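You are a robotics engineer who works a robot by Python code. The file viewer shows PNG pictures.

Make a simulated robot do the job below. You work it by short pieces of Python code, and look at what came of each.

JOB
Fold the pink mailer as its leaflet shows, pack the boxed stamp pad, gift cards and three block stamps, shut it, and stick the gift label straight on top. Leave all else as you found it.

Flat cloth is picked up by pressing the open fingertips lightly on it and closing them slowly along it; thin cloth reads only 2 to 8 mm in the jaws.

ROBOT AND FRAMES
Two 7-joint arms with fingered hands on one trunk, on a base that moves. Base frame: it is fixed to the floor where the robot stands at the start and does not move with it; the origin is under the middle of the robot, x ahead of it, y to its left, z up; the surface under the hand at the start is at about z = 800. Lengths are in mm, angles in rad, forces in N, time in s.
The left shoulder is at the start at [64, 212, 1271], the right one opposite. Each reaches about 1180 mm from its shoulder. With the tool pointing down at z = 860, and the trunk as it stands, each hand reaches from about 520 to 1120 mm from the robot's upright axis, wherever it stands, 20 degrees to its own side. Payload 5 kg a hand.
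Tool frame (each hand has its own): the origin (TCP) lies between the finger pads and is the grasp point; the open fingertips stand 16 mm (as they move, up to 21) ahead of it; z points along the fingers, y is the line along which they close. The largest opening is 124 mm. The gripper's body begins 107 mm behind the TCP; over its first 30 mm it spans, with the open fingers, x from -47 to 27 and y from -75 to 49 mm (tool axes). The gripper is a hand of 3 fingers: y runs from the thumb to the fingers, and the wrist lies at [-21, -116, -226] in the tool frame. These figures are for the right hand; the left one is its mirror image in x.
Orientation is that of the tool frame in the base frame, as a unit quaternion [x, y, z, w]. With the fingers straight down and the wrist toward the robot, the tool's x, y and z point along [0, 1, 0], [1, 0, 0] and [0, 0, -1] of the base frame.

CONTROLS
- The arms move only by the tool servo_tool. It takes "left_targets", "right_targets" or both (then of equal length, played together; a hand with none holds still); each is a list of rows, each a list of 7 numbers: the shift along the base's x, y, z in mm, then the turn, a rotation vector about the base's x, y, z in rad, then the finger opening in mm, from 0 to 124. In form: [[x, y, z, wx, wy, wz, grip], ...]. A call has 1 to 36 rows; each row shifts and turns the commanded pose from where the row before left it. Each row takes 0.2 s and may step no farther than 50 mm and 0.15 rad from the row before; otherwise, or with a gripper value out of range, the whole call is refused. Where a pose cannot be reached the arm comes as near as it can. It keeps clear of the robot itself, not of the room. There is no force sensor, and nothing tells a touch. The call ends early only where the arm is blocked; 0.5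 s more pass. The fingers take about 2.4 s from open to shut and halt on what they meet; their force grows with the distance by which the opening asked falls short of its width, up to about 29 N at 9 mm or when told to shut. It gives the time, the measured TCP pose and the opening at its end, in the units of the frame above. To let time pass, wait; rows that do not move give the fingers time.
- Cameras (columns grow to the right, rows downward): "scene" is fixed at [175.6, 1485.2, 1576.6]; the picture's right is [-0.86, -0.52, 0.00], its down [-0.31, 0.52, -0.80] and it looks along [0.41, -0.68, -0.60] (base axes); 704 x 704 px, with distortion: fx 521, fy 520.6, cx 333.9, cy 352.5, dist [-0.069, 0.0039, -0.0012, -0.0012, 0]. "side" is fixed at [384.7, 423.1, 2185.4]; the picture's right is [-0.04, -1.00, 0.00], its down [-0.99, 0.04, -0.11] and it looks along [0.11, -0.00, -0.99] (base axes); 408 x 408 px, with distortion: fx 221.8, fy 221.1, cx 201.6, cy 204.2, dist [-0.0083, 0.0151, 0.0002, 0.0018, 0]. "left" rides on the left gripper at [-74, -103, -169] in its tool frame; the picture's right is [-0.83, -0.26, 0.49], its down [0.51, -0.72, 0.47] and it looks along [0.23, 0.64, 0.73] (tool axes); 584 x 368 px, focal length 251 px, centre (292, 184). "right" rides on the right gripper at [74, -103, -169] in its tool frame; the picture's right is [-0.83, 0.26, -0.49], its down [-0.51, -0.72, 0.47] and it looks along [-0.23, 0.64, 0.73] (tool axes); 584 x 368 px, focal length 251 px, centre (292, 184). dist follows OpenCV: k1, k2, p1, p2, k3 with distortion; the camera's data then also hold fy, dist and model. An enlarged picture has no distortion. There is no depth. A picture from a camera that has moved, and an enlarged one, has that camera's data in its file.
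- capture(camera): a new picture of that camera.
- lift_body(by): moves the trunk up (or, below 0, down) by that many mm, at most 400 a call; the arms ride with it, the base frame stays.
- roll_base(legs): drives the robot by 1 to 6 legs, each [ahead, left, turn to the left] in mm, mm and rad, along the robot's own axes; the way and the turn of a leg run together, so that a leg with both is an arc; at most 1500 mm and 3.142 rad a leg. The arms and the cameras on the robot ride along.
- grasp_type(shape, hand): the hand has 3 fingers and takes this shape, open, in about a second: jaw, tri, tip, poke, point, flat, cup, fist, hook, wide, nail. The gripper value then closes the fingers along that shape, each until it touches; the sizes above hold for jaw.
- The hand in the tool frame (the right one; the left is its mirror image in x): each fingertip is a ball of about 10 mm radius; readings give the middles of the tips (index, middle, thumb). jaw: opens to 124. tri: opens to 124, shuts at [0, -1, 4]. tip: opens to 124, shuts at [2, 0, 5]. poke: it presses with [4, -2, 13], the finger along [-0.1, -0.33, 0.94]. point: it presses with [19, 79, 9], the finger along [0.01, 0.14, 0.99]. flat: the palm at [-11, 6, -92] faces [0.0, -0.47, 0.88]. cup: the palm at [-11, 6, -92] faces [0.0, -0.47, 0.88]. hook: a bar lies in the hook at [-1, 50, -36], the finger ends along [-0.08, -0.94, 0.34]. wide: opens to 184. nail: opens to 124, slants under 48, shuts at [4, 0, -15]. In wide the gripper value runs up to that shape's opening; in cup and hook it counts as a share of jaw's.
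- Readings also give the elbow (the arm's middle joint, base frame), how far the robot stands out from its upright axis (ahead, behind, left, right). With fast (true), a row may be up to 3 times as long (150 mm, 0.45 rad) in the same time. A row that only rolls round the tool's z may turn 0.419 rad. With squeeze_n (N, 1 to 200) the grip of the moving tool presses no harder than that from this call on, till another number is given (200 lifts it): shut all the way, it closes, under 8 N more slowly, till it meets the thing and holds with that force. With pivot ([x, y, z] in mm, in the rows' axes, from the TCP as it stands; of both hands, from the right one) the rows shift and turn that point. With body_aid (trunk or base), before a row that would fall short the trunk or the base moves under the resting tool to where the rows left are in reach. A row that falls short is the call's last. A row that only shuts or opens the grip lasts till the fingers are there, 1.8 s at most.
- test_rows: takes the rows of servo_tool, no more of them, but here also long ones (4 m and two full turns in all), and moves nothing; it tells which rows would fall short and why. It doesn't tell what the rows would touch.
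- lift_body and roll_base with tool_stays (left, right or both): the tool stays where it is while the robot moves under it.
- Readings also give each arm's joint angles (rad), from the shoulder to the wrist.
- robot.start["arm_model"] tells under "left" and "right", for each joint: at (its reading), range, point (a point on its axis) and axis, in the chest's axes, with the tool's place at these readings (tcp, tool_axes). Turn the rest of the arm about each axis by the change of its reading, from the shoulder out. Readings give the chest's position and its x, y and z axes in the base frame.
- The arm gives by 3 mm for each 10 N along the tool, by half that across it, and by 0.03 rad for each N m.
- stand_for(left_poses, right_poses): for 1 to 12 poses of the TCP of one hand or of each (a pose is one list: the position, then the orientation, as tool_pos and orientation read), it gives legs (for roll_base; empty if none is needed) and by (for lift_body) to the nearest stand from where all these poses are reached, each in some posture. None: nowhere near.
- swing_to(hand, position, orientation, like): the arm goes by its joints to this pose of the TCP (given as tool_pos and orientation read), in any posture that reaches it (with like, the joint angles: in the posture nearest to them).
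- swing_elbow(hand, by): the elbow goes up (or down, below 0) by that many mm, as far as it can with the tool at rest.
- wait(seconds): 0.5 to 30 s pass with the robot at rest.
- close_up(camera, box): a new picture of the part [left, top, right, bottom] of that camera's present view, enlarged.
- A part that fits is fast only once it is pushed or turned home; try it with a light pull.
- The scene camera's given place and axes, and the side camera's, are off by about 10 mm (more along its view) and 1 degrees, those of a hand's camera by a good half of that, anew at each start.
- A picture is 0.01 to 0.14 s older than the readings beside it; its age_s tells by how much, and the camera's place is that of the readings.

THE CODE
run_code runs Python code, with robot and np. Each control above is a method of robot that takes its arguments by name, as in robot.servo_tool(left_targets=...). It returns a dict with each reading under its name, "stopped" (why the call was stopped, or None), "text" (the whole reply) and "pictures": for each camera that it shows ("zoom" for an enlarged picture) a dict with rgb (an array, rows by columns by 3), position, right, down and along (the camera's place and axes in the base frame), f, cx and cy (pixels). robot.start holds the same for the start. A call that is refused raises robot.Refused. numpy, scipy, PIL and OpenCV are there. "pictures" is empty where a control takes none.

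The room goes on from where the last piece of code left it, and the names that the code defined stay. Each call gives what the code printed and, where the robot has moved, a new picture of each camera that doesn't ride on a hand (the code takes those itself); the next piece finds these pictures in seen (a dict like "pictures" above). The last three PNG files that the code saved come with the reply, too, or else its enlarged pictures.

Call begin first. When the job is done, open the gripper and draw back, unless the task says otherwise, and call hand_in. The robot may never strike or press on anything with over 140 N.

Request:
begin()

```text
The code runs in /workdir/runs/start0.
t: 0.0
left_tool_pos: [514.2, 425.6, 1058.1]
left_orientation: [0.707, 0.707, 0.0, 0.0]
left_finger_gap: 123.6
left_shape: jaw
left_fingertips: [[-9.3, 71.2, 3.7], [16.8, 71.2, 5.0], [0.2, -71.2, 2.1]]
left_joint angles: [0.41, 0.965, 0.419, 2.382, 1.014, -1.693, 0.456]
left_elbow: [96.2, 614.0, 1011.9]
right_tool_pos: [702.1, -146.5, 1045.5]
right_orientation: [0.707, 0.707, 0.0, 0.0]
right_finger_gap: 123.8
right_shape: jaw
right_fingertips: [[9.0, 71.1, 4.0], [-16.2, 71.8, 3.9], [1.0, -72.0, 2.7]]
right_joint angles: [1.052, 0.213, -0.25, 2.089, 0.222, -2.009, 0.354]
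right_elbow: [369.7, -303.5, 909.5]
trunk travel left (down, up): [-463.0, 101.0]
robot x, y, heading: [-0.6, -1.2, 0.001]
stands out: [799.0, 260.0, 709.0, 379.0]
chest position: [45.7, -0.3, 1279.8]
chest axes: [[0.9108, 0.0, -0.4128], [0.0, 1.0, 0.0], [0.4128, 0.0, 0.9108]]
at 0 s; pictures: scene, side
```

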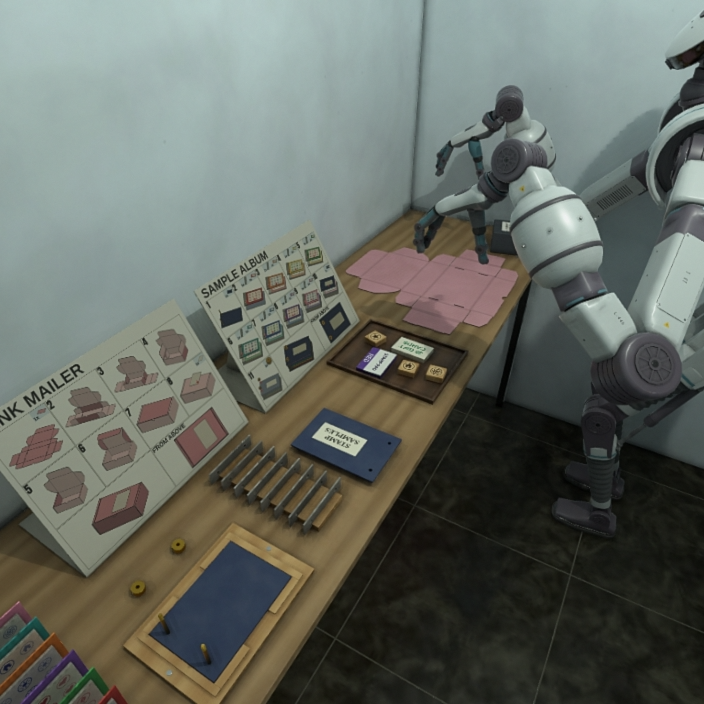

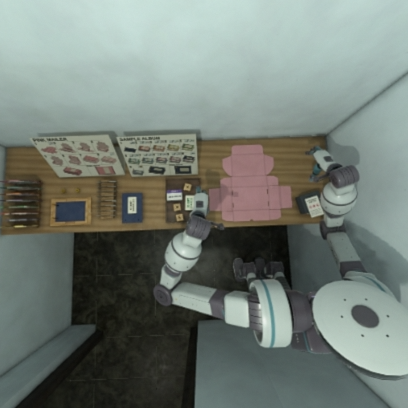

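```python
from PIL import Image
import cv2, json
def save(p,name):
    Image.fromarray(p['rgb'] if isinstance(p,dict) else p).save(name)
r=robot.close_up(camera='scene',box=[0,290,260,590]); save(r['pictures']['zoom'],'a.png'); print(r['text'], r['pictures']['zoom']['rgb'].shape)
r=robot.close_up(camera='scene',box=[320,210,540,410]); save(r['pictures']['zoom'],'b.png')
r=robot.close_up(camera='side',box=[160,120,340,240]); save(r['pictures']['zoom'],'c.png')
print({k:v for k,v in robot.start.items() if k not in('pictures',)})
```

```text
2.25 times; it has an f, cx and cy of its own (704, 704, 3)
{'stopped': None, 'text': 't: 0.0\nleft_tool_pos: [514.2, 425.6, 1058.1]\nleft_orientation: [0.707, 0.707, 0.0, 0.0]\nleft_finger_gap: 123.6\nleft_shape: jaw\nleft_fingertips: [[-9.3, 71.2, 3.7], [16.8, 71.2, 5.0], [0.2, -71.2, 2.1]]\nleft_joint angles: [0.41, 0.965, 0.419, 2.382, 1.014, -1.693, 0.456]\nleft_elbow: [96.2, 614.0, 1011.9]\nright_tool_pos: [702.1, -146.5, 1045.5]\nright_orientation: [0.707, 0.707, 0.0, 0.0]\nright_finger_gap: 123.8\nright_shape: jaw\nright_fingertips: [[9.0, 71.1, 4.0], [-16.2, 71.8, 3.9], [1.0, -72.0, 2.7]]\nright_joint angles: [1.052, 0.213, -0.25, 2.089, 0.222, -2.009, 0.354]\nright_elbow: [369.7, -303.5, 909.5]\ntrunk travel left (down, up): [-463.0, 101.0]\nrobot x, y, heading: [-0.6, -1.2, 0.001]\nstands out: [799.0, 260.0, 709.0, 379.0]\nchest position: [45.7, -0.3, 1279.8]\nchest axes: [[0.9108, 0.0, -0.4128], [0.0, 1.0, 0.0], [0.4128, 0.0, 0.9108]]', 't': 0.0, 'left_tool_pos': [514.2, 425.6, 1058.1], 'left_orientation': [0.707, 0.707, 0.0, 0.0], 'left_finger_gap': 123.6, 'left_shape': 'jaw', 'left_fingertips': [[-9.3, 71.2, 3.7], [16.8, 71.2, 5.0], [0.2, -71.2, 2.1]], 'left_joint angles': [0.41, 0.965, 0.419, 2.382, 1.014, -1.693, 0.456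], 'left_elbow': [96.2, 614.0, 1011.9], 'right_tool_pos': [702.1, -146.5, 1045.5], 'right_orientation': [0.707, 0.707, 0.0, 0.0], 'right_finger_gap': 123.8, 'right_shape': 'jaw', 'right_fingertips': [[9.0, 71.1, 4.0], [-16.2, 71.8, 3.9], [1.0, -72.0, 2.7]], 'right_joint angles': [1.052, 0.213, -0.25, 2.089, 0.222, -2.009, 0.354], 'right_elbow': [369.7, -303.5, 909.5], 'trunk travel left (down, up)': [-463.0, 101.0], 'robot x, y, heading': [-0.6, -1.2, 0.001], 'stands out': [799.0, 260.0, 709.0, 379.0], 'chest position': [45.7, -0.3, 1279.8], 'chest axes': [[0.9108, 0.0, -0.4128], [0.0, 1.0, 0.0], [0.4128, 0.0, 0.9108]], 'arm_model': {'left': {'at': [0.40998, 0.96499, 0.41905, 2.38168, 1.01421, -1.69245, 0.45536], 'range': [[-1.15192, 2.96706], [-0.40143, 2.56563], [-2.56563, 2.56563], [0.03491, 2.51327], [-2.86234, 2.86234], [-2.00713, 2.00713], [-3.00197, 3.00197]], 'point': [[20.0, 127.9, 0.0], [20.0, 211.7, 0.0], [52.6, 329.7, -74.9], [153.9, 613.3, -225.7], [223.1, 578.0, -102.4], [319.4, 447.0, 150.1], [367.7, 447.0, 123.7]], 'axis': [[0.0, -1.0, 0.0], [0.9171, 0.0, 0.3987], [-0.227, -0.8221, 0.5222], [0.6726, -0.5201, -0.5264], [-0.3207, 0.4363, -0.8407], [-0.211, -0.8982, -0.3856], [-0.8776, 0.0004, 0.4794]], 'slides': [False, False, False, False, False, False, False], 'tcp': [517.9, 425.6, -7.6], 'tool_axes': [[0.0002, 1.0, -0.0003], [0.911, -0.0001, 0.4124], [0.4124, -0.0004, -0.911]]}, 'right': {'at': [1.05313, 0.21241, -0.24941, 2.08951, 0.22253, -2.00922, 0.35448], 'range': [[-1.15192, 2.96706], [-0.40143, 2.56563], [-2.56563, 2.56563], [0.03491, 2.51327], [-2.86234, 2.86234], [-2.00713, 2.00713], [-3.00197, 3.00197]], 'point': [[20.0, -128.0, 0.0], [20.0, -211.7, 0.0], [141.9, -242.0, -69.4], [445.2, -304.0, -202.1], [485.9, -261.9, -68.6], [496.4, -167.6, 216.3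], [544.6, -167.6, 189.9]], 'axis': [[0.0, -1.0, 0.0], [-0.4949, 0.0, -0.869], [0.8494, -0.2109, -0.4837], [-0.0554, -0.9473, 0.3156], [0.0347, 0.314, 0.9488], [0.1661, -0.938, 0.3044], [0.8775, -0.0002, -0.4795]], 'slides': [False, False, False, False, False, False, False], 'tcp': [694.8, -146.2, 58.6], 'tool_axes': [[0.0003, 1.0, 0.0002], [0.9111, -0.0003, 0.4122], [0.4122, 0.0, -0.9111]]}}}
at 0 s; pictures: a.png, b.png, c.png
```

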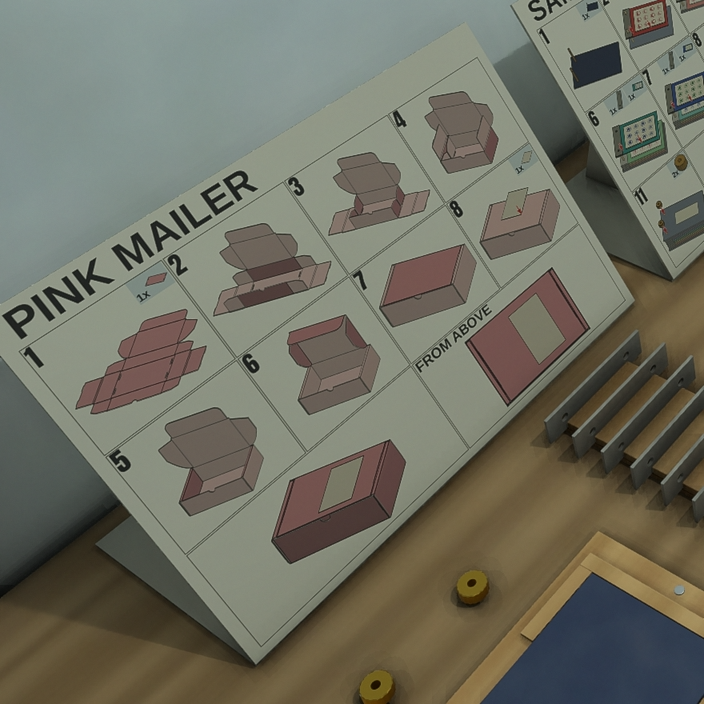

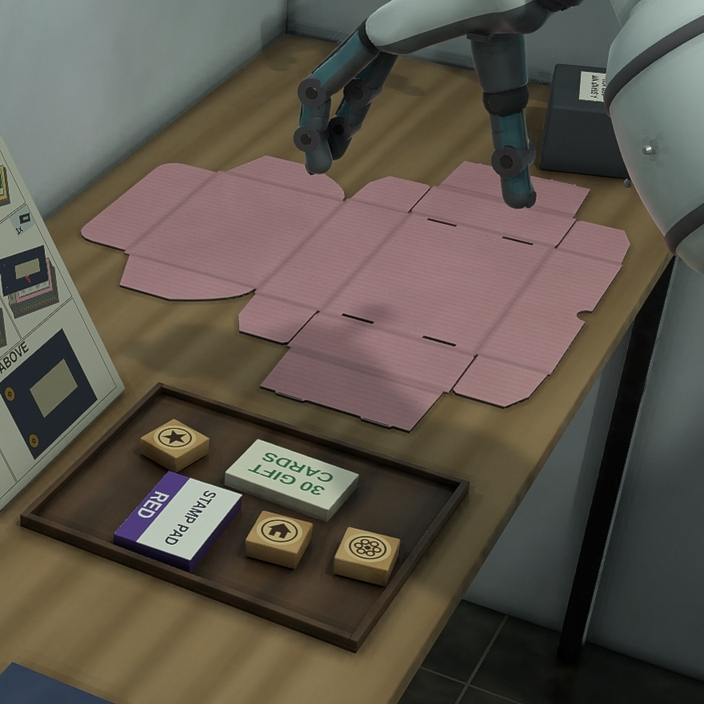

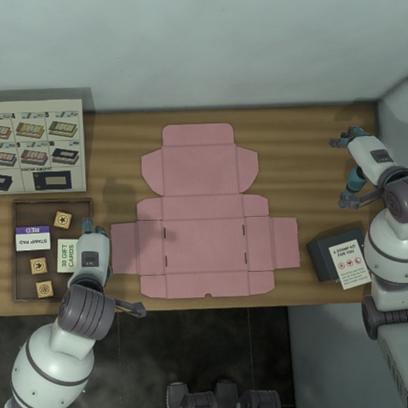

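```python
def zoom(cam,box,name=None):
    r=robot.close_up(camera=cam,box=box); p=r['pictures']['zoom']
    if name: save(p,name)
    return p
zoom('scene',[10,370,127,487],'a.png')
zoom('scene',[105,320,222,437],'b.png')
zoom('scene',[40,420,157,537],'c.png')
```

```text
at 0 s; pictures: a.png, b.png, c.png
```

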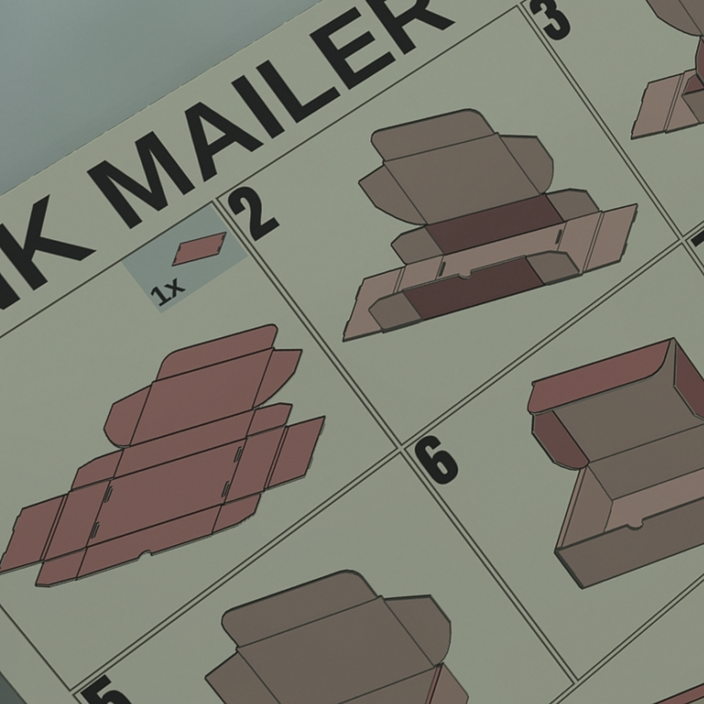

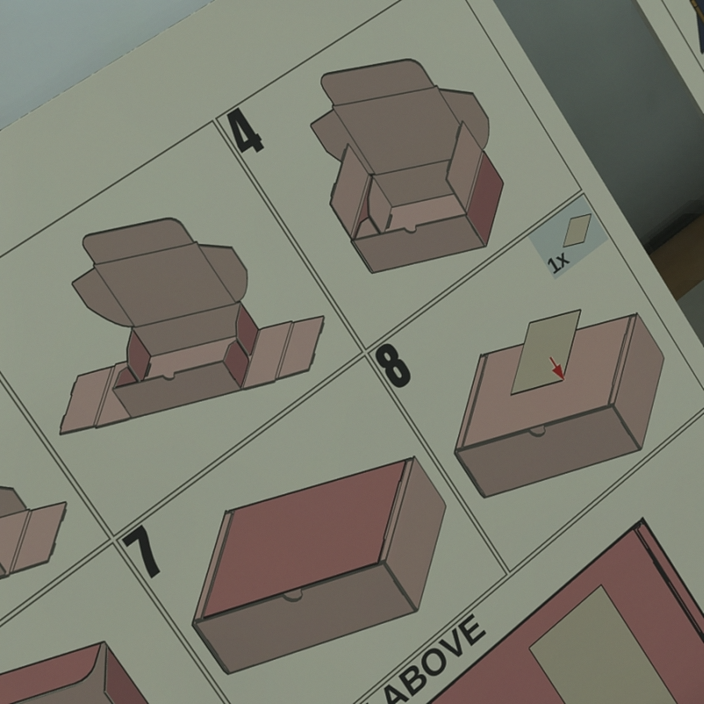

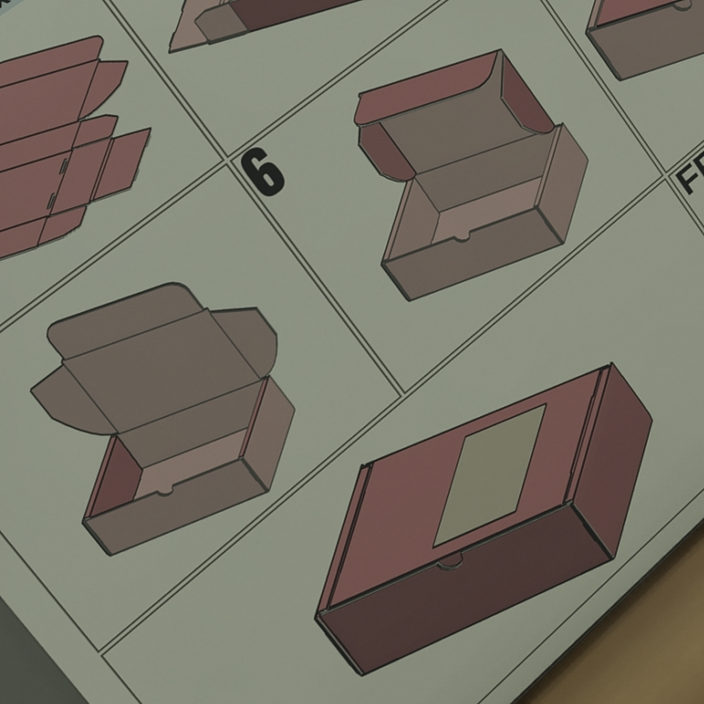

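```python
zoom('scene',[125,370,242,487],'a.png')
zoom('side',[200,135,300,235],'b.png')
L=robot.capture(camera='left')['pictures']['left']; R=robot.capture(camera='right')['pictures']['right']
save(np.vstack([L['rgb'],R['rgb']]),'c.png')
print({k:v for k,v in L.items() if k!='rgb'})
print({k:v for k,v in robot.start['pictures']['side'].items() if k!='rgb'})
print({k:v for k,v in robot.start['pictures']['scene'].items() if k!='rgb'})
```

```text
{'position': array([ 411.2,  350.3, 1227.7]), 'right': array([-0.2619, -0.8307, -0.4913]), 'down': array([-0.7216,  0.5066, -0.4718]), 'along': array([ 0.6408,  0.2309, -0.7322]), 'f': 251.1, 'cx': 292.0, 'cy': 184.0, 'age_s': 0.108}
{'position': array([ 384.7,  423.1, 2185.4]), 'right': array([-0.037 , -0.9993,  0.    ]), 'down': array([-0.9936,  0.0368, -0.1065]), 'along': array([ 0.1064, -0.0039, -0.9943]), 'f': 221.8, 'cx': 201.6, 'cy': 204.2, 'fy': 221.1, 'dist': array([-0.0083,  0.0151,  0.0002,  0.0018,  0.    ]), 'model': 'radial', 'age_s': 0.092}
{'position': array([ 175.6, 1485.2, 1576.6]), 'right': array([-0.8556, -0.5176,  0.    ]), 'down': array([-0.3125,  0.5166, -0.7972]), 'along': array([ 0.4126, -0.6821, -0.6037]), 'f': 521.0, 'cx': 333.9, 'cy': 352.5, 'fy': 520.6, 'dist': array([-0.069 ,  0.0039, -0.0012, -0.0012,  0.    ]), 'model': 'radial', 'age_s': 0.112}
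at 0 s; pictures: a.png, b.png, c.png
```

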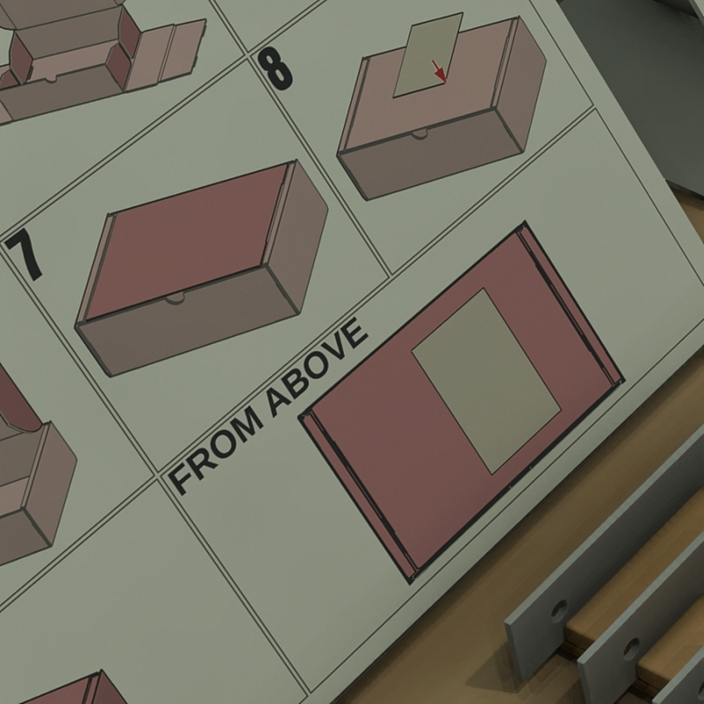

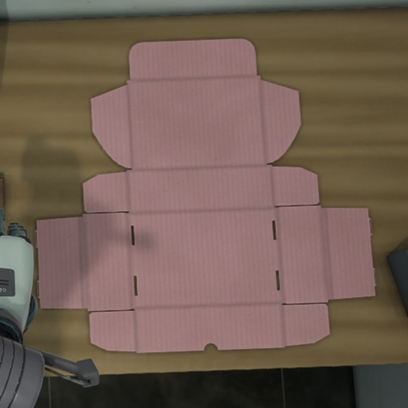

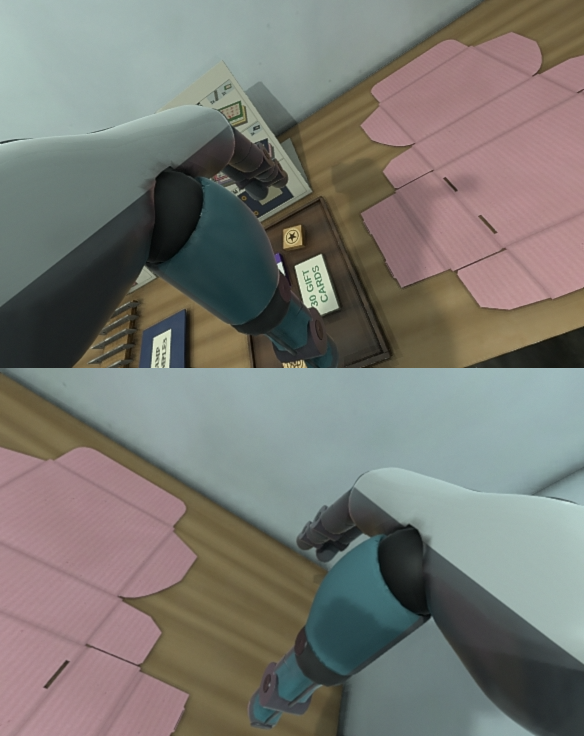

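```python
from scipy.spatial.transform import Rotation as Rot
from PIL import ImageDraw
def camR(p): return np.array([p['right'],p['down'],p['along']])
def proj(p,P):
    P=np.atleast_2d(np.array(P,float)); c=(P-p['position'])@camR(p).T
    x=c[:,0]/c[:,2]; y=c[:,1]/c[:,2]
    if 'dist' in p and p.get('dist') is not None:
        k1,k2,p1,p2,k3=p['dist']; r2=x*x+y*y; k=1+k1*r2+k2*r2**2+k3*r2**3
        x,y=x*k+2*p1*x*y+p2*(r2+2*x*x), y*k+p1*(r2+2*y*y)+2*p2*x*y
    return np.c_[p['f']*x+p['cx'],p.get('fy',p['f'])*y+p['cy']]
def ray(p,uv):
    uv=np.atleast_2d(np.array(uv,float))
    if 'dist' in p and p.get('dist') is not None:
        K=np.array([[p['f'],0,p['cx']],[0,p.get('fy',p['f']),p['cy']],[0,0,1]])
        n=cv2.undistortPoints(uv[:,None,:],K,np.array(p['dist']))[:,0]
    else: n=(uv-[p['cx'],p['cy']])/[p['f'],p.get('fy',p['f'])]
    d=np.c_[n,np.ones(len(n))]@camR(p); return d/np.linalg.norm(d,axis=1)[:,None]
def onz(p,uv,z):
    d=ray(p,uv); t=(z-p['position'][2])/d[:,2]; return p['position']+d*t[:,None]
def tri(obs):
    A=np.zeros((3,3));b=np.zeros(3)
    for p,uv in obs:
        d=ray(p,uv)[0]; M=np.eye(3)-np.outer(d,d); A+=M; b+=M@p['position']
    X=np.linalg.solve(A,b)
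    return X,[np.round(proj(p,X)[0]-uv,1) for p,uv in obs]
def ortho(p,x0,x1,y0,y1,z,s=2,grid=50):
    # picture: up = +x, right = -y
    H=int((x1-x0)*s);W=int((y1-y0)*s)
    xs=x1-(np.arange(H)+.5)/s; ys=y1-(np.arange(W)+.5)/s
    X,Y=np.meshgrid(xs,ys,indexing='ij'); P=np.c_[X.ravel(),Y.ravel(),np.full(X.size,z)]
    uv=proj(p,P).reshape(H,W,2).astype(np.float32)
    im=cv2.remap(p['rgb'],uv[...,0]-.5,uv[...,1]-.5,cv2.INTER_CUBIC)
    if grid:
        for x in range(int(np.ceil(x0/grid)*grid),int(x1),grid):
            r=int((x1-x)*s); cv2.putText(im,str(x),(2,r-2),0,0.4,(255,255,0),1)
            for y in range(int(np.ceil(y0/grid)*grid),int(y1),grid):
                c=int((y1-y)*s); cv2.drawMarker(im,(c,r),(0,255,255),cv2.MARKER_CROSS,7,1)
        for y in range(int(np.ceil(y0/grid)*grid),int(y1),grid):
            c=int((y1-y)*s); cv2.putText(im,str(y),(c-12,H-4),0,0.4,(255,255,0),1)
    return im
S1=zoom('side',[200,135,300,235]); C1=zoom('scene',[320,210,540,410])
print({k:v for k,v in S1.items() if k!='rgb'})
save(ortho(S1,330,930,-200,420,802,1.5),'a.png')
save(ortho(C1,330,930,-200,420,802,1.5),'b.png')
a=ortho(L,330,930,-200,420,802,1.5); b=ortho(R,330,930,-200,420,802,1.5)
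save(np.hstack([a,b]),'c.png')
```

```text
{'position': array([ 384.7,  423.1, 2185.4]), 'right': array([-0.037 , -0.9993,  0.    ]), 'down': array([-0.9936,  0.0368, -0.1065]), 'along': array([ 0.1064, -0.0039, -0.9943]), 'f': 901.7, 'cx': 7.5, 'cy': 282.4, 'age_s': 0.092}
at 0 s; pictures: a.png, b.png, c.png
```

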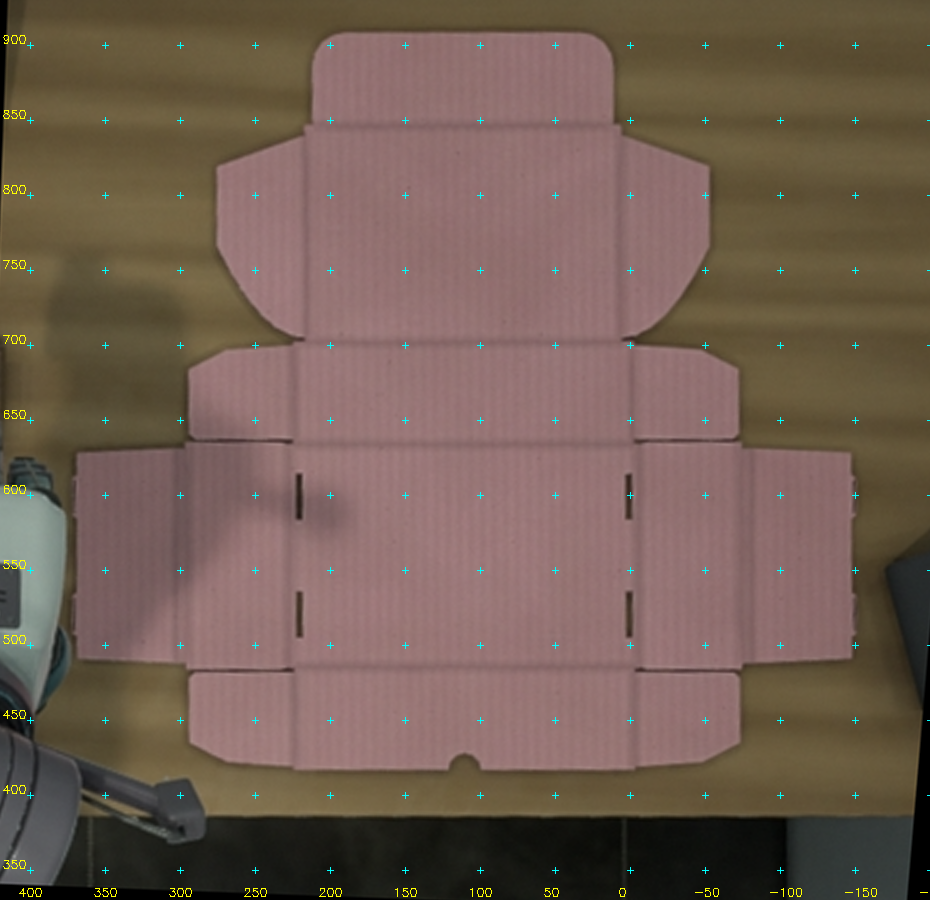

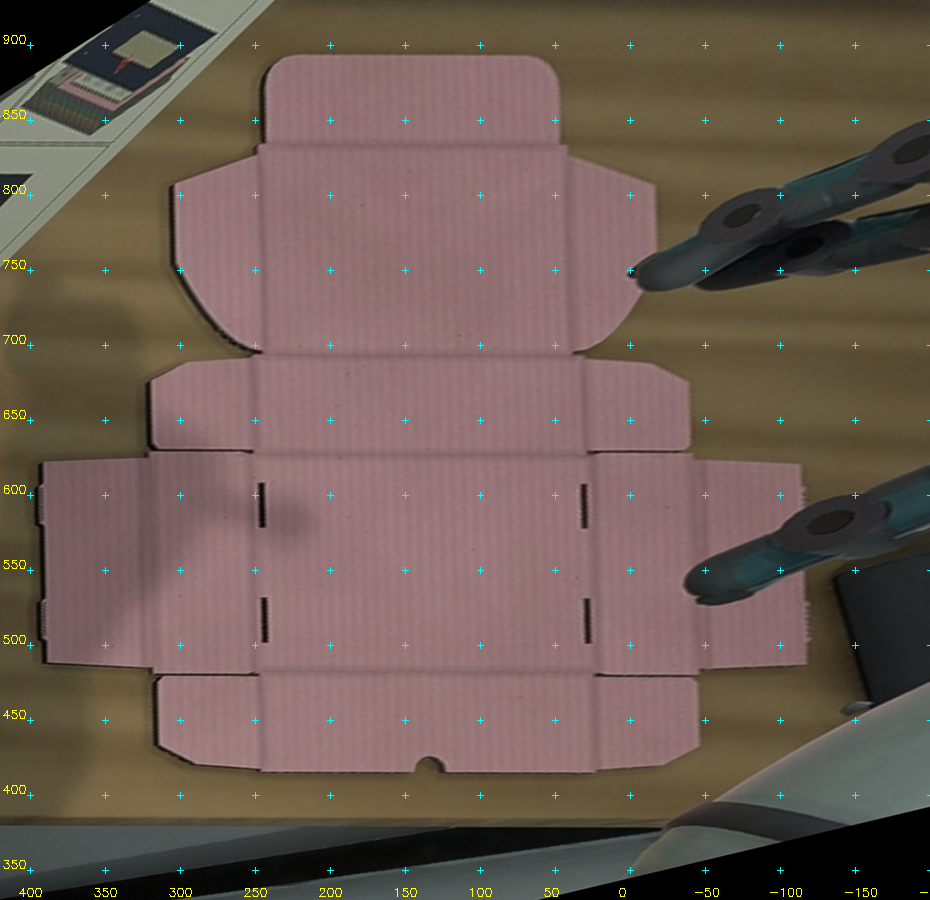

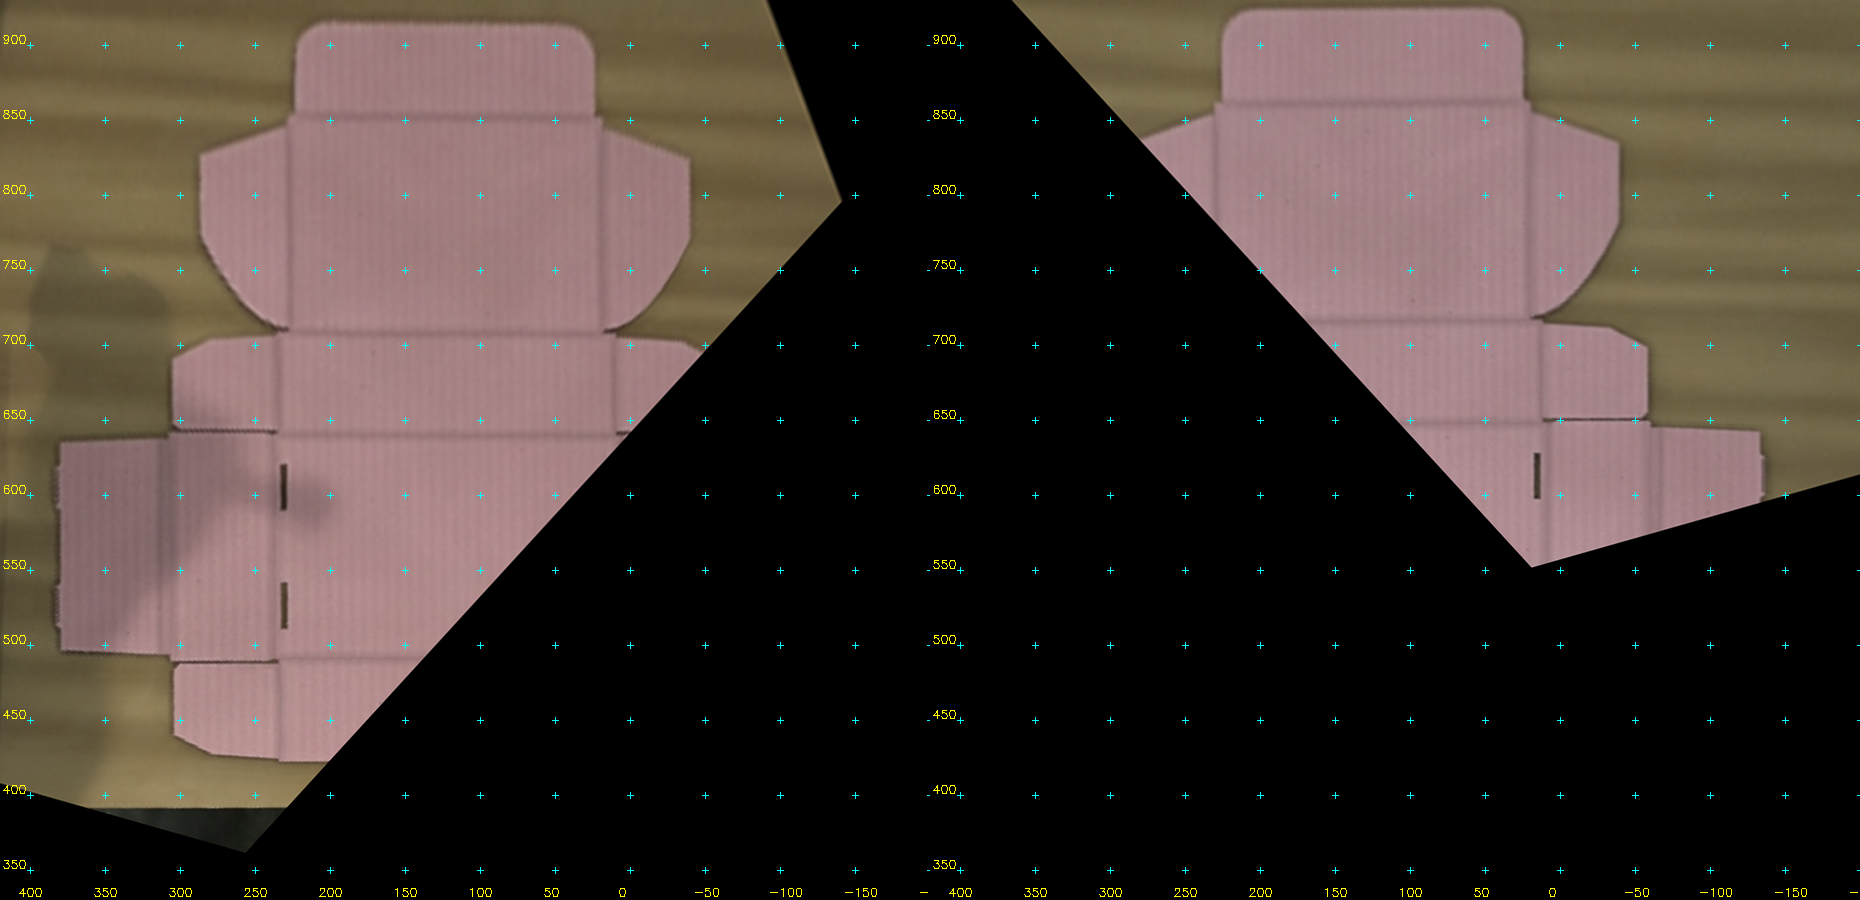

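```python
import pickle
ST=dict(robot.start)
R0=Rot.from_quat([0.7071068,0.7071068,0,0])
def upd(r):
    for k,v in r.items():
        if k not in('pictures','text'): ST[k]=v
    if r.get('stopped'): print('STOPPED:',r['stopped'])
    return r
def pos(h): return np.array(ST[h+'_tool_pos'])
def ori(h): return Rot.from_quat(ST[h+'_orientation'])
CMD={h:[pos(h),R0,124.] for h in('left','right')}
def resync(h): CMD[h][0]=pos(h); CMD[h][1]=ori(h)
def mkrows(h,wps,step=40,astep=0.13,start=None):
    p,Rr,g=start or CMD[h]; rows=[]
    for w in wps:
        p1=np.array(w[0],float) if w[0] is not None else p
        R1=w[1] if len(w)>1 and w[1] is not None else Rr
        g1=w[2] if len(w)>2 and w[2] is not None else g
        rv=(R1*Rr.inv()).as_rotvec(); d=p1-p
        n=max(1,int(np.ceil(np.linalg.norm(d)/step)),int(np.ceil(np.linalg.norm(rv)/astep)))
        for i in range(n): rows.append(list(d/n)+list(rv/n)+[float(g1)])
        p,Rr,g=p1,R1,g1
    return rows
def applyrows(h,rows):
    for r in rows:
        CMD[h]=[CMD[h][0]+np.array(r[:3]),Rot.from_rotvec(r[3:6])*CMD[h][1],r[6]]
def play(left=None,right=None,**kw):
    D={}
    if left: D['left']=list(left)
    if right: D['right']=list(right)
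    n=max(len(v) for v in D.values())
    for h in D: D[h]+= [[0]*6+[D[h][-1][6]]]*(n-len(D[h]))
    for i in range(0,n,36):
        r=upd(robot.servo_tool(**{h+'_targets':[[float(x) for x in q] for q in D[h][i:i+36]] for h in D},**kw))
        if r.get('stopped'):
            print(r['text'][:600])
            for h in D: resync(h); CMD[h][2]=D[h][min(i+35,n-1)][6]
            return False
        for h in D: applyrows(h,D[h][i:i+36])
    return True
def go(left=None,right=None,step=40,astep=0.13,**kw):
    return play(mkrows('left',left,step,astep) if left else None, mkrows('right',right,step,astep) if right else None,**kw)
def stat(hs=('left','right')):
    for h in hs:
        print(h,'t',ST['t'],'pos',pos(h),'err',np.round(pos(h)-CMD[h][0],1),'aerr',np.round((ori(h)*CMD[h][1].inv()).as_rotvec(),3),'gap',ST[h+'_finger_gap'],'q',ST[h+'_joint angles'])
def cap(c): return robot.capture(camera=c)['pictures'][c]
def test(h,wps):
    r=robot.test_rows(**{h+'_targets':[[float(x) for x in q] for q in mkrows(h,wps,4000,3.0)]}); return r['text']
def Rz(a): return Rot.from_euler('z',a,degrees=True)
def Ry(a): return Rot.from_euler('y',a,degrees=True)
def Rx(a): return Rot.from_euler('x',a,degrees=True)
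print(test('left',[([600,300,1000],R0)]))
print(test('right',[([600,-50,1000],R0)]))
CAL=[]
def calshot():
    for h in('left','right'):
        p=cap(h); p['hand']=h; p['tp']=pos(h); p['tR']=ori(h); CAL.append(p)
    return np.hstack([CAL[-2]['rgb'],CAL[-1]['rgb']])
ims=[calshot()]
go(left=[([600,300,1000],R0)],right=[([600,-50,1000],R0)]); stat(); ims.append(calshot())
save(np.vstack(ims),'a.png')
```

```text
every row is in reach
left fingertips at the last pose, as now bent (base frame): [[671.0, 291.0, 996.0], [671.0, 316.0, 995.0], [528.0, 300.0, 998.0]]
every row is in reach
right fingertips at the last pose, as now bent (base frame): [[672.0, -41.0, 996.0], [673.0, -66.0, 995.0], [529.0, -50.0, 998.0]]
STOPPED: stopped in row 3 (right hand): the arm was blocked; the commanded pose is now the measured one
t: 0.9
left_tool_pos: [526.2, 405.2, 1048.8]
left_orientation: [0.707, 0.707, 0.0, 0.002]
left_finger_gap: 123.7
left_shape: jaw
left_fingertips: [[-9.3, 71.2, 3.7], [15.8, 72.0, 4.9], [0.2, -71.2, 2.1]]
left_joint angles: [0.461, 0.977, 0.314, 2.382, 0.976, -1.672, 0.506]
left_elbow: [103.7, 615.5, 1014.8]
right_tool_pos: [680.6, -124.8, 1039.0]
right_orientation: [0.707, 0.707, 0.0, 0.001]
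right_finger_gap: 123.9
right_shape: jaw
right_fingertips: [[9.0, 71.1, 4.0], [-16.2, 71.8, 3.9], [1.0, -72.0, 2.7]]
right_joint angles: [1.047, 0.257, -0.332, 2.136, 0.258, -2.016, 0.459]
right_elbow: [36
left t 0.9 pos [ 526.2  405.2 1048.8] err [0. 0. 0.] aerr [0. 0. 0.] gap 123.7 q [0.461, 0.977, 0.314, 2.382, 0.976, -1.672, 0.506]
right t 0.9 pos [ 680.6 -124.8 1039. ] err [0. 0. 0.] aerr [0. 0. 0.] gap 123.9 q [1.047, 0.257, -0.332, 2.136, 0.258, -2.016, 0.459]
at 1 s; pictures: scene, side, a.png
```

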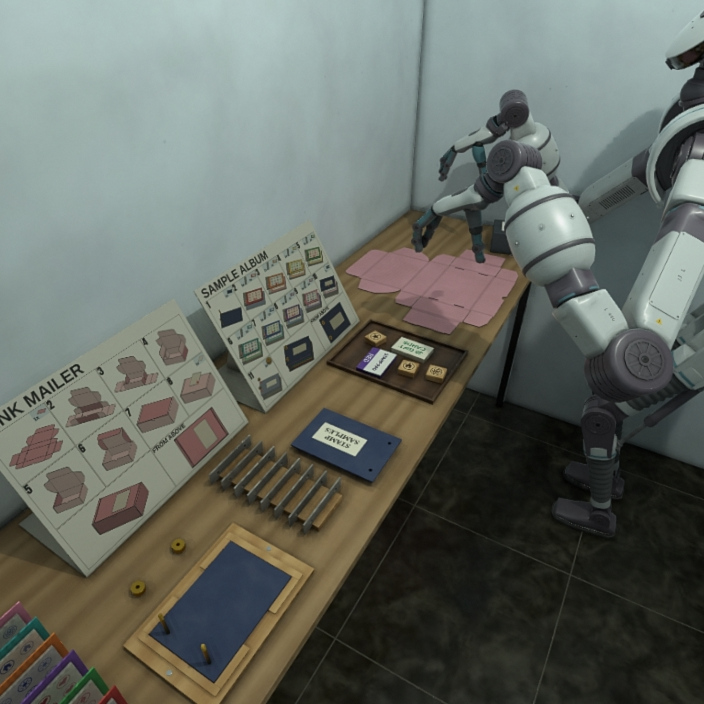

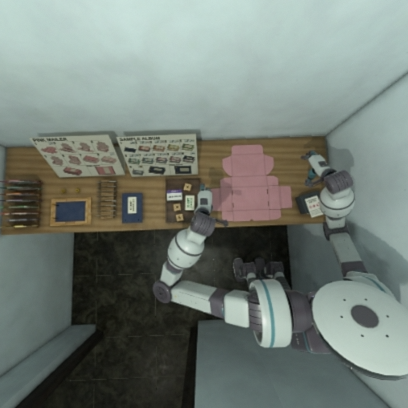

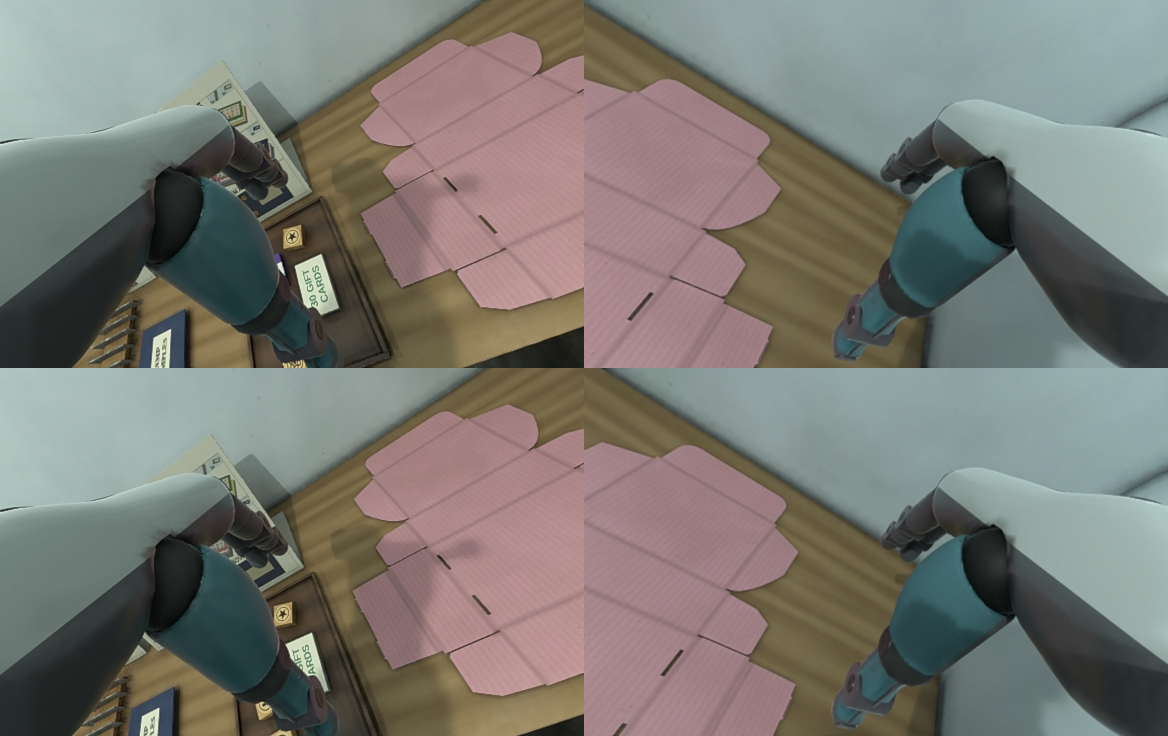

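```python
print({k:ST[k] for k in ST if k not in('arm_model',) and 'pict' not in k and k!='text'})
sd=seen['side']
print(onz(sd,[[288,240],[290,300],[197,321],[250,321],[95,325],[73,300]],0))
zoom('side',[180,180,408,408],'a.png')
zoom('side',[280,150,380,250],'b.png')
```

```text
{'stopped': 'stopped in row 3 (right hand): the arm was blocked; the commanded pose is now the measured one', 't': 0.9, 'left_tool_pos': [526.2, 405.2, 1048.8], 'left_orientation': [0.707, 0.707, 0.0, 0.002], 'left_finger_gap': 123.7, 'left_shape': 'jaw', 'left_fingertips': [[-9.3, 71.2, 3.7], [15.8, 72.0, 4.9], [0.2, -71.2, 2.1]], 'left_joint angles': [0.461, 0.977, 0.314, 2.382, 0.976, -1.672, 0.506], 'left_elbow': [103.7, 615.5, 1014.8], 'right_tool_pos': [680.6, -124.8, 1039.0], 'right_orientation': [0.707, 0.707, 0.0, 0.001], 'right_finger_gap': 123.9, 'right_shape': 'jaw', 'right_fingertips': [[9.0, 71.1, 4.0], [-16.2, 71.8, 3.9], [1.0, -72.0, 2.7]], 'right_joint angles': [1.047, 0.257, -0.332, 2.136, 0.258, -2.016, 0.459], 'right_elbow': [364.1, -323.2, 910.2], 'trunk travel left (down, up)': [-463.0, 101.0], 'robot x, y, heading': [-0.7, -1.4, 0.001], 'stands out': [777.0, 260.0, 711.0, 401.0], 'chest position': [43.8, -0.0, 1278.9], 'chest axes': [[0.9114, -0.0004, -0.4114], [0.0003, 1.0, -0.0003], [0.4114, 0.0002, 0.9114]], "left joints allow a turn about the tool's z of": [3.84, -0.873], "right joints allow a turn about the tool's z of": [1.745, -4.014], 'stopped in row 3 (right hand)': 'the arm was blocked; the commanded pose is now the measured one'}
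[[ 236.13347719 -412.38487862    0.        ]
 [-326.38562301 -386.45417024    0.        ]
 [-485.15004799  499.66449828    0.        ]
 [-502.57916398    2.98247133    0.        ]
 [-486.10040993 1457.6292526     0.        ]
 [-252.48824307 1669.90729443    0.        ]]
at 1 s; pictures: a.png, b.png
```

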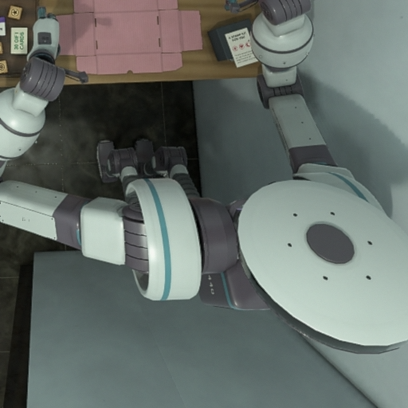

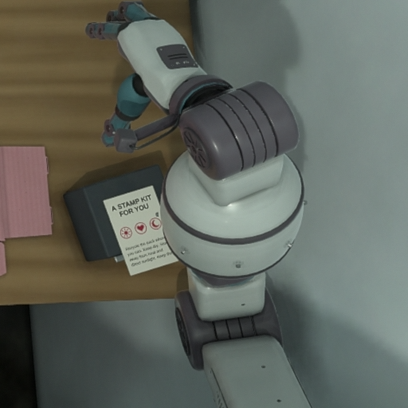

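```python
r=upd(robot.roll_base(legs=[[0,120,0],[-90,130,0]])); print(r['text'])
resync('left');resync('right')
```

```text
t: 3.9
left_tool_pos: [437.3, 658.3, 1049.9]
left_orientation: [0.707, 0.708, -0.001, 0.001]
left_finger_gap: 123.7
left_shape: jaw
left_fingertips: [[-9.3, 71.2, 3.7], [15.8, 72.0, 4.9], [0.2, -71.2, 2.1]]
left_joint angles: [0.461, 0.977, 0.316, 2.382, 0.976, -1.672, 0.506]
left_elbow: [22.5, 865.3, 1009.6]
right_tool_pos: [591.0, 127.4, 1039.1]
right_orientation: [0.706, 0.708, -0.001, 0.001]
right_finger_gap: 123.9
right_shape: jaw
right_fingertips: [[9.0, 71.1, 4.0], [-16.2, 71.8, 3.9], [1.0, -72.0, 2.7]]
right_joint angles: [1.047, 0.257, -0.332, 2.136, 0.258, -2.014, 0.459]
right_elbow: [274.5, -71.5, 911.0]
trunk travel left (down, up): [-462.0, 101.0]
robot x, y, heading: [-86.6, 251.8, -0.006]
stands out: [777.0, 260.0, 713.0, 400.0]
chest position: [-45.1, 251.7, 1279.1]
chest axes: [[0.9114, -0.001, -0.4116], [0.0003, 1.0, -0.0019], [0.4116, 0.0016, 0.9114]]
at 4 s; pictures: scene, side
```

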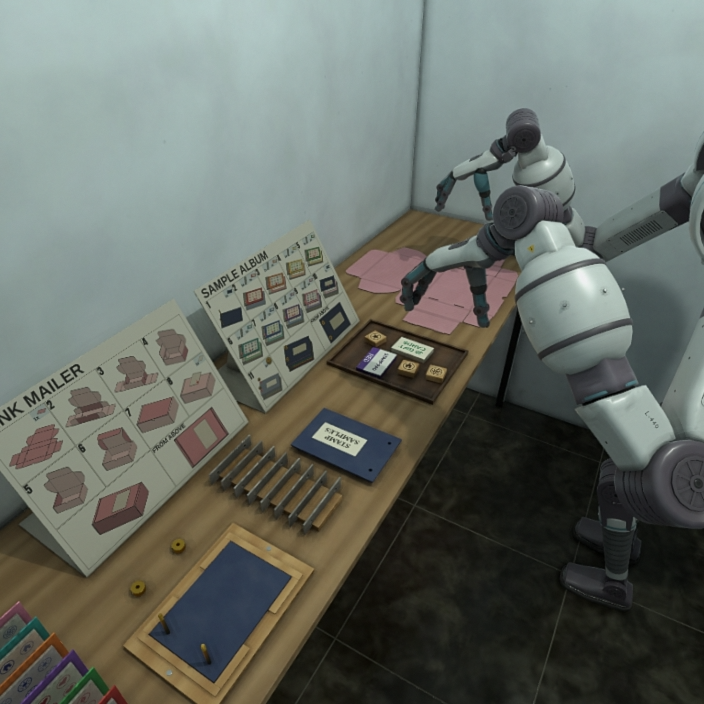

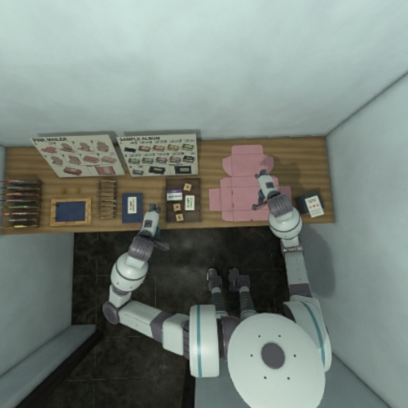

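```python
AM=robot.start['arm_model']
def chest(): return np.array(ST['chest position']),np.array(ST['chest axes']).T
def fk(h,q,ch=None):
    m=AM[h]; T=np.eye(4); pts=[]
    for i in range(7):
        a=np.array(m['axis'][i]); a/=np.linalg.norm(a); p=np.array(m['point'][i])
        pts.append(T[:3,:3]@p+T[:3,3])
        Ri=Rot.from_rotvec(a*(q[i]-m['at'][i])).as_matrix(); Ti=np.eye(4); Ti[:3,:3]=Ri; Ti[:3,3]=p-Ri@p; T=T@Ti
    cp,cR=ch or chest()
    P=cp+cR@(T[:3,:3]@np.array(m['tcp'])+T[:3,3]); Rm=cR@T[:3,:3]@np.array(m['tool_axes']).T
    return P,Rot.from_matrix(Rm),np.array(pts)@cR.T+cp
for h in('left','right'):
    P,Rr,pts=fk(h,ST[h+'_joint angles']); print(P,pos(h),Rr.as_quat()); print(np.round(pts))
print(test('left',[([560,400,1030],R0)]))
print(test('right',[([600,-50,1030],R0)]))
ok=go(left=[([560,400,1030],R0)],right=[([600,-50,1030],R0)]); stat(); print(ST['left_elbow'],ST['right_elbow'],ST['stands out'])
CAL=[]
ims=[calshot()]
save(np.vstack(ims),'a.png')
```

```text
[ 437.59985219  656.51411834 1049.71838461] [ 437.3  658.3 1049.9] [ 7.07173231e-01  7.07037195e-01 -2.24943684e-04  2.09168319e-03]
[[ -27.  380. 1271.]
 [ -27.  463. 1270.]
 [ -24.  582. 1190.]
 [  17.  866. 1013.]
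 [ 131.  823. 1092.]
 [ 321.  679. 1275.]
 [ 354.  678. 1231.]]
[ 592.24670097  125.89656107 1039.15315108] [ 591.   127.4 1039.1] [ 0.70714609  0.70706356 -0.00096833  0.00214248]
[[ -27.  124. 1271.]
 [ -27.   40. 1271.]
 [  54.    3. 1159.]
 [ 272.  -71.  913.]
 [ 360.  -16. 1016.]
 [ 476.  105. 1265.]
 [ 509.  105. 1221.]]
every row is in reach
left fingertips at the last pose, as now bent (base frame): [[632.0, 388.0, 1025.0], [633.0, 413.0, 1024.0], [489.0, 398.0, 1027.0]]
every row is in reach
right fingertips at the last pose, as now bent (base frame): [[673.0, -43.0, 1024.0], [674.0, -68.0, 1023.0], [530.0, -52.0, 1026.0]]
left t 6.7 pos [ 561.8  398.5 1028.9] err [ 1.8 -1.5 -1.1] aerr [-0.    -0.    -0.003] gap 123.7 q [1.147, 0.618, -0.576, 2.225, 0.583, -1.869, 0.831]
right t 6.7 pos [ 602.8  -52.  1028.7] err [ 2.8 -2.  -1.3] aerr [-0.001  0.001  0.   ] gap 123.9 q [0.944, 0.454, -0.038, 2.091, 0.471, -1.895, 0.265]
[261.7, 724.5, 988.2] [218.7, -172.4, 913.5] [788.0, 260.0, 566.0, 504.0]
at 7 s; pictures: scene, side, a.png
```

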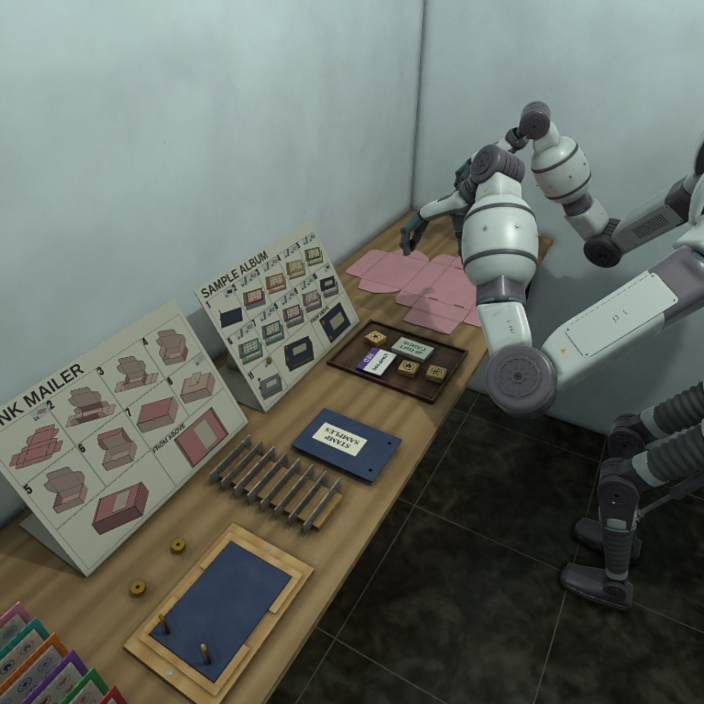

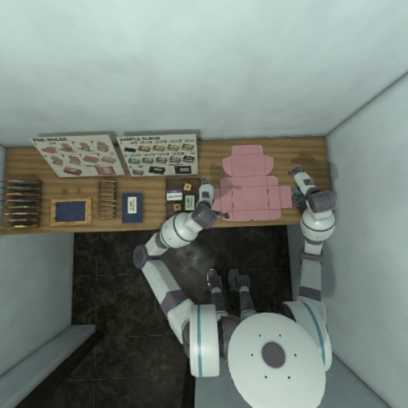

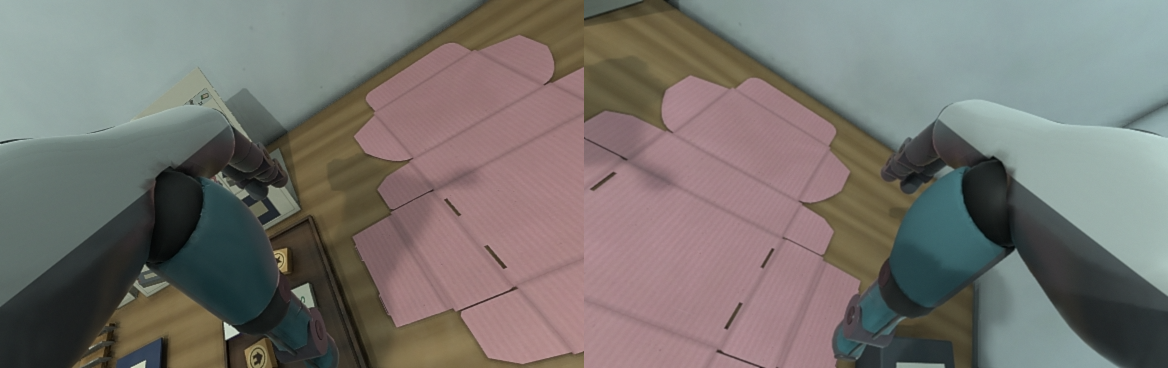

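```python
def st2(): stat(); print('elb',ST['left_elbow'],ST['right_elbow'],ST['stands out'])
poses=[(([520,350,940],R0),([540,0,940],R0)),
       (([540,300,980],Rz(-25)*R0),([540,-30,980],Rz(15)*R0)),
       (([560,330,1000],Rz(-10)*Ry(-20)*R0),([560,0,1000],Rz(0)*Ry(-20)*R0)),
       (([650,330,940],Rz(-15)*R0),([680,-20,940],Rz(5)*R0))]
ims=[]
for a,b in poses:
    print(test('left',[a])[:40],test('right',[b])[:40])
    ok=go(left=[a],right=[b]); st2()
    if not ok or ST['right_elbow'][1]<-270: break
    ims.append(calshot())
save(np.vstack(ims),'a.png')
```

```text
every row is in reach
left fingertips at every row is in reach
right fingertips a
left t 8.2 pos [520.9 347.3 939.4] err [ 0.9 -2.7 -0.6] aerr [ 0.     0.    -0.003] gap 123.7 q [1.014, 0.588, -0.714, 2.274, 0.401, -1.799, 0.92]
right t 8.2 pos [ 5.417e+02 -6.000e-01  9.387e+02] err [ 1.7 -0.6 -1.3] aerr [-0.001  0.001  0.   ] gap 123.9 q [0.71, 0.417, -0.091, 2.236, 0.363, -1.798, 0.33]
elb [224.3, 705.5, 945.2] [132.7, -153.1, 859.2] [727.0, 260.0, 550.0, 485.0]
every row is in reach
left fingertips at every row is in reach
right fingertips a
left t 9.6 pos [540.6 297.6 979.6] err [ 0.6 -2.4 -0.4] aerr [ 0.006 -0.006 -0.   ] gap 123.7 q [1.134, 0.559, -0.714, 2.196, 0.663, -1.651, 0.581]
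right t 9.6 pos [541.7 -32.6 979.4] err [ 1.7 -2.6 -0.6] aerr [-0.     0.    -0.005] gap 123.9 q [0.763, 0.497, 0.01, 2.203, 0.649, -1.798, 0.12]
elb [266.7, 697.2, 970.3] [149.1, -189.3, 885.0] [731.0, 260.0, 538.0, 526.0]
every row is in reach
left fingertips at every row is in reach
right fingertips a
left t 10.9 pos [560.6 327.3 998.4] err [ 0.6 -2.7 -1.6] aerr [-0.003  0.001 -0.006] gap 123.7 q [0.979, 0.616, -0.681, 2.34, 0.239, -1.497, 0.785]
right t 10.9 pos [562.9  -3.6 997.9] err [ 2.9 -3.6 -2.1] aerr [ 0.002  0.001 -0.001] gap 123.9 q [0.635, 0.387, -0.028, 2.358, 0.251, -1.531, 0.291]
elb [208.9, 719.6, 942.1] [103.8, -140.7, 842.1] [738.0, 260.0, 562.0, 472.0]
every row is in reach
left fingertips at every row is in reach
right fingertips a
left t 12.2 pos [650.3 327.8 937.6] err [ 0.3 -2.2 -2.4] aerr [ 0.003 -0.    -0.005] gap 123.7 q [1.162, 0.517, -0.71, 1.923, 0.571, -1.536, 0.569]
right t 12.2 pos [682.7 -21.5 939.2] err [ 2.7 -1.5 -0.8] aerr [ 0.001  0.001 -0.001] gap 123.9 q [0.937, 0.384, -0.124, 1.852, 0.414, -1.646, 0.15]
elb [279.4, 677.2, 972.7] [223.5, -134.3, 898.6] [870.0, 260.0, 520.0, 467.0]
at 12 s; pictures: scene, side, a.png
```

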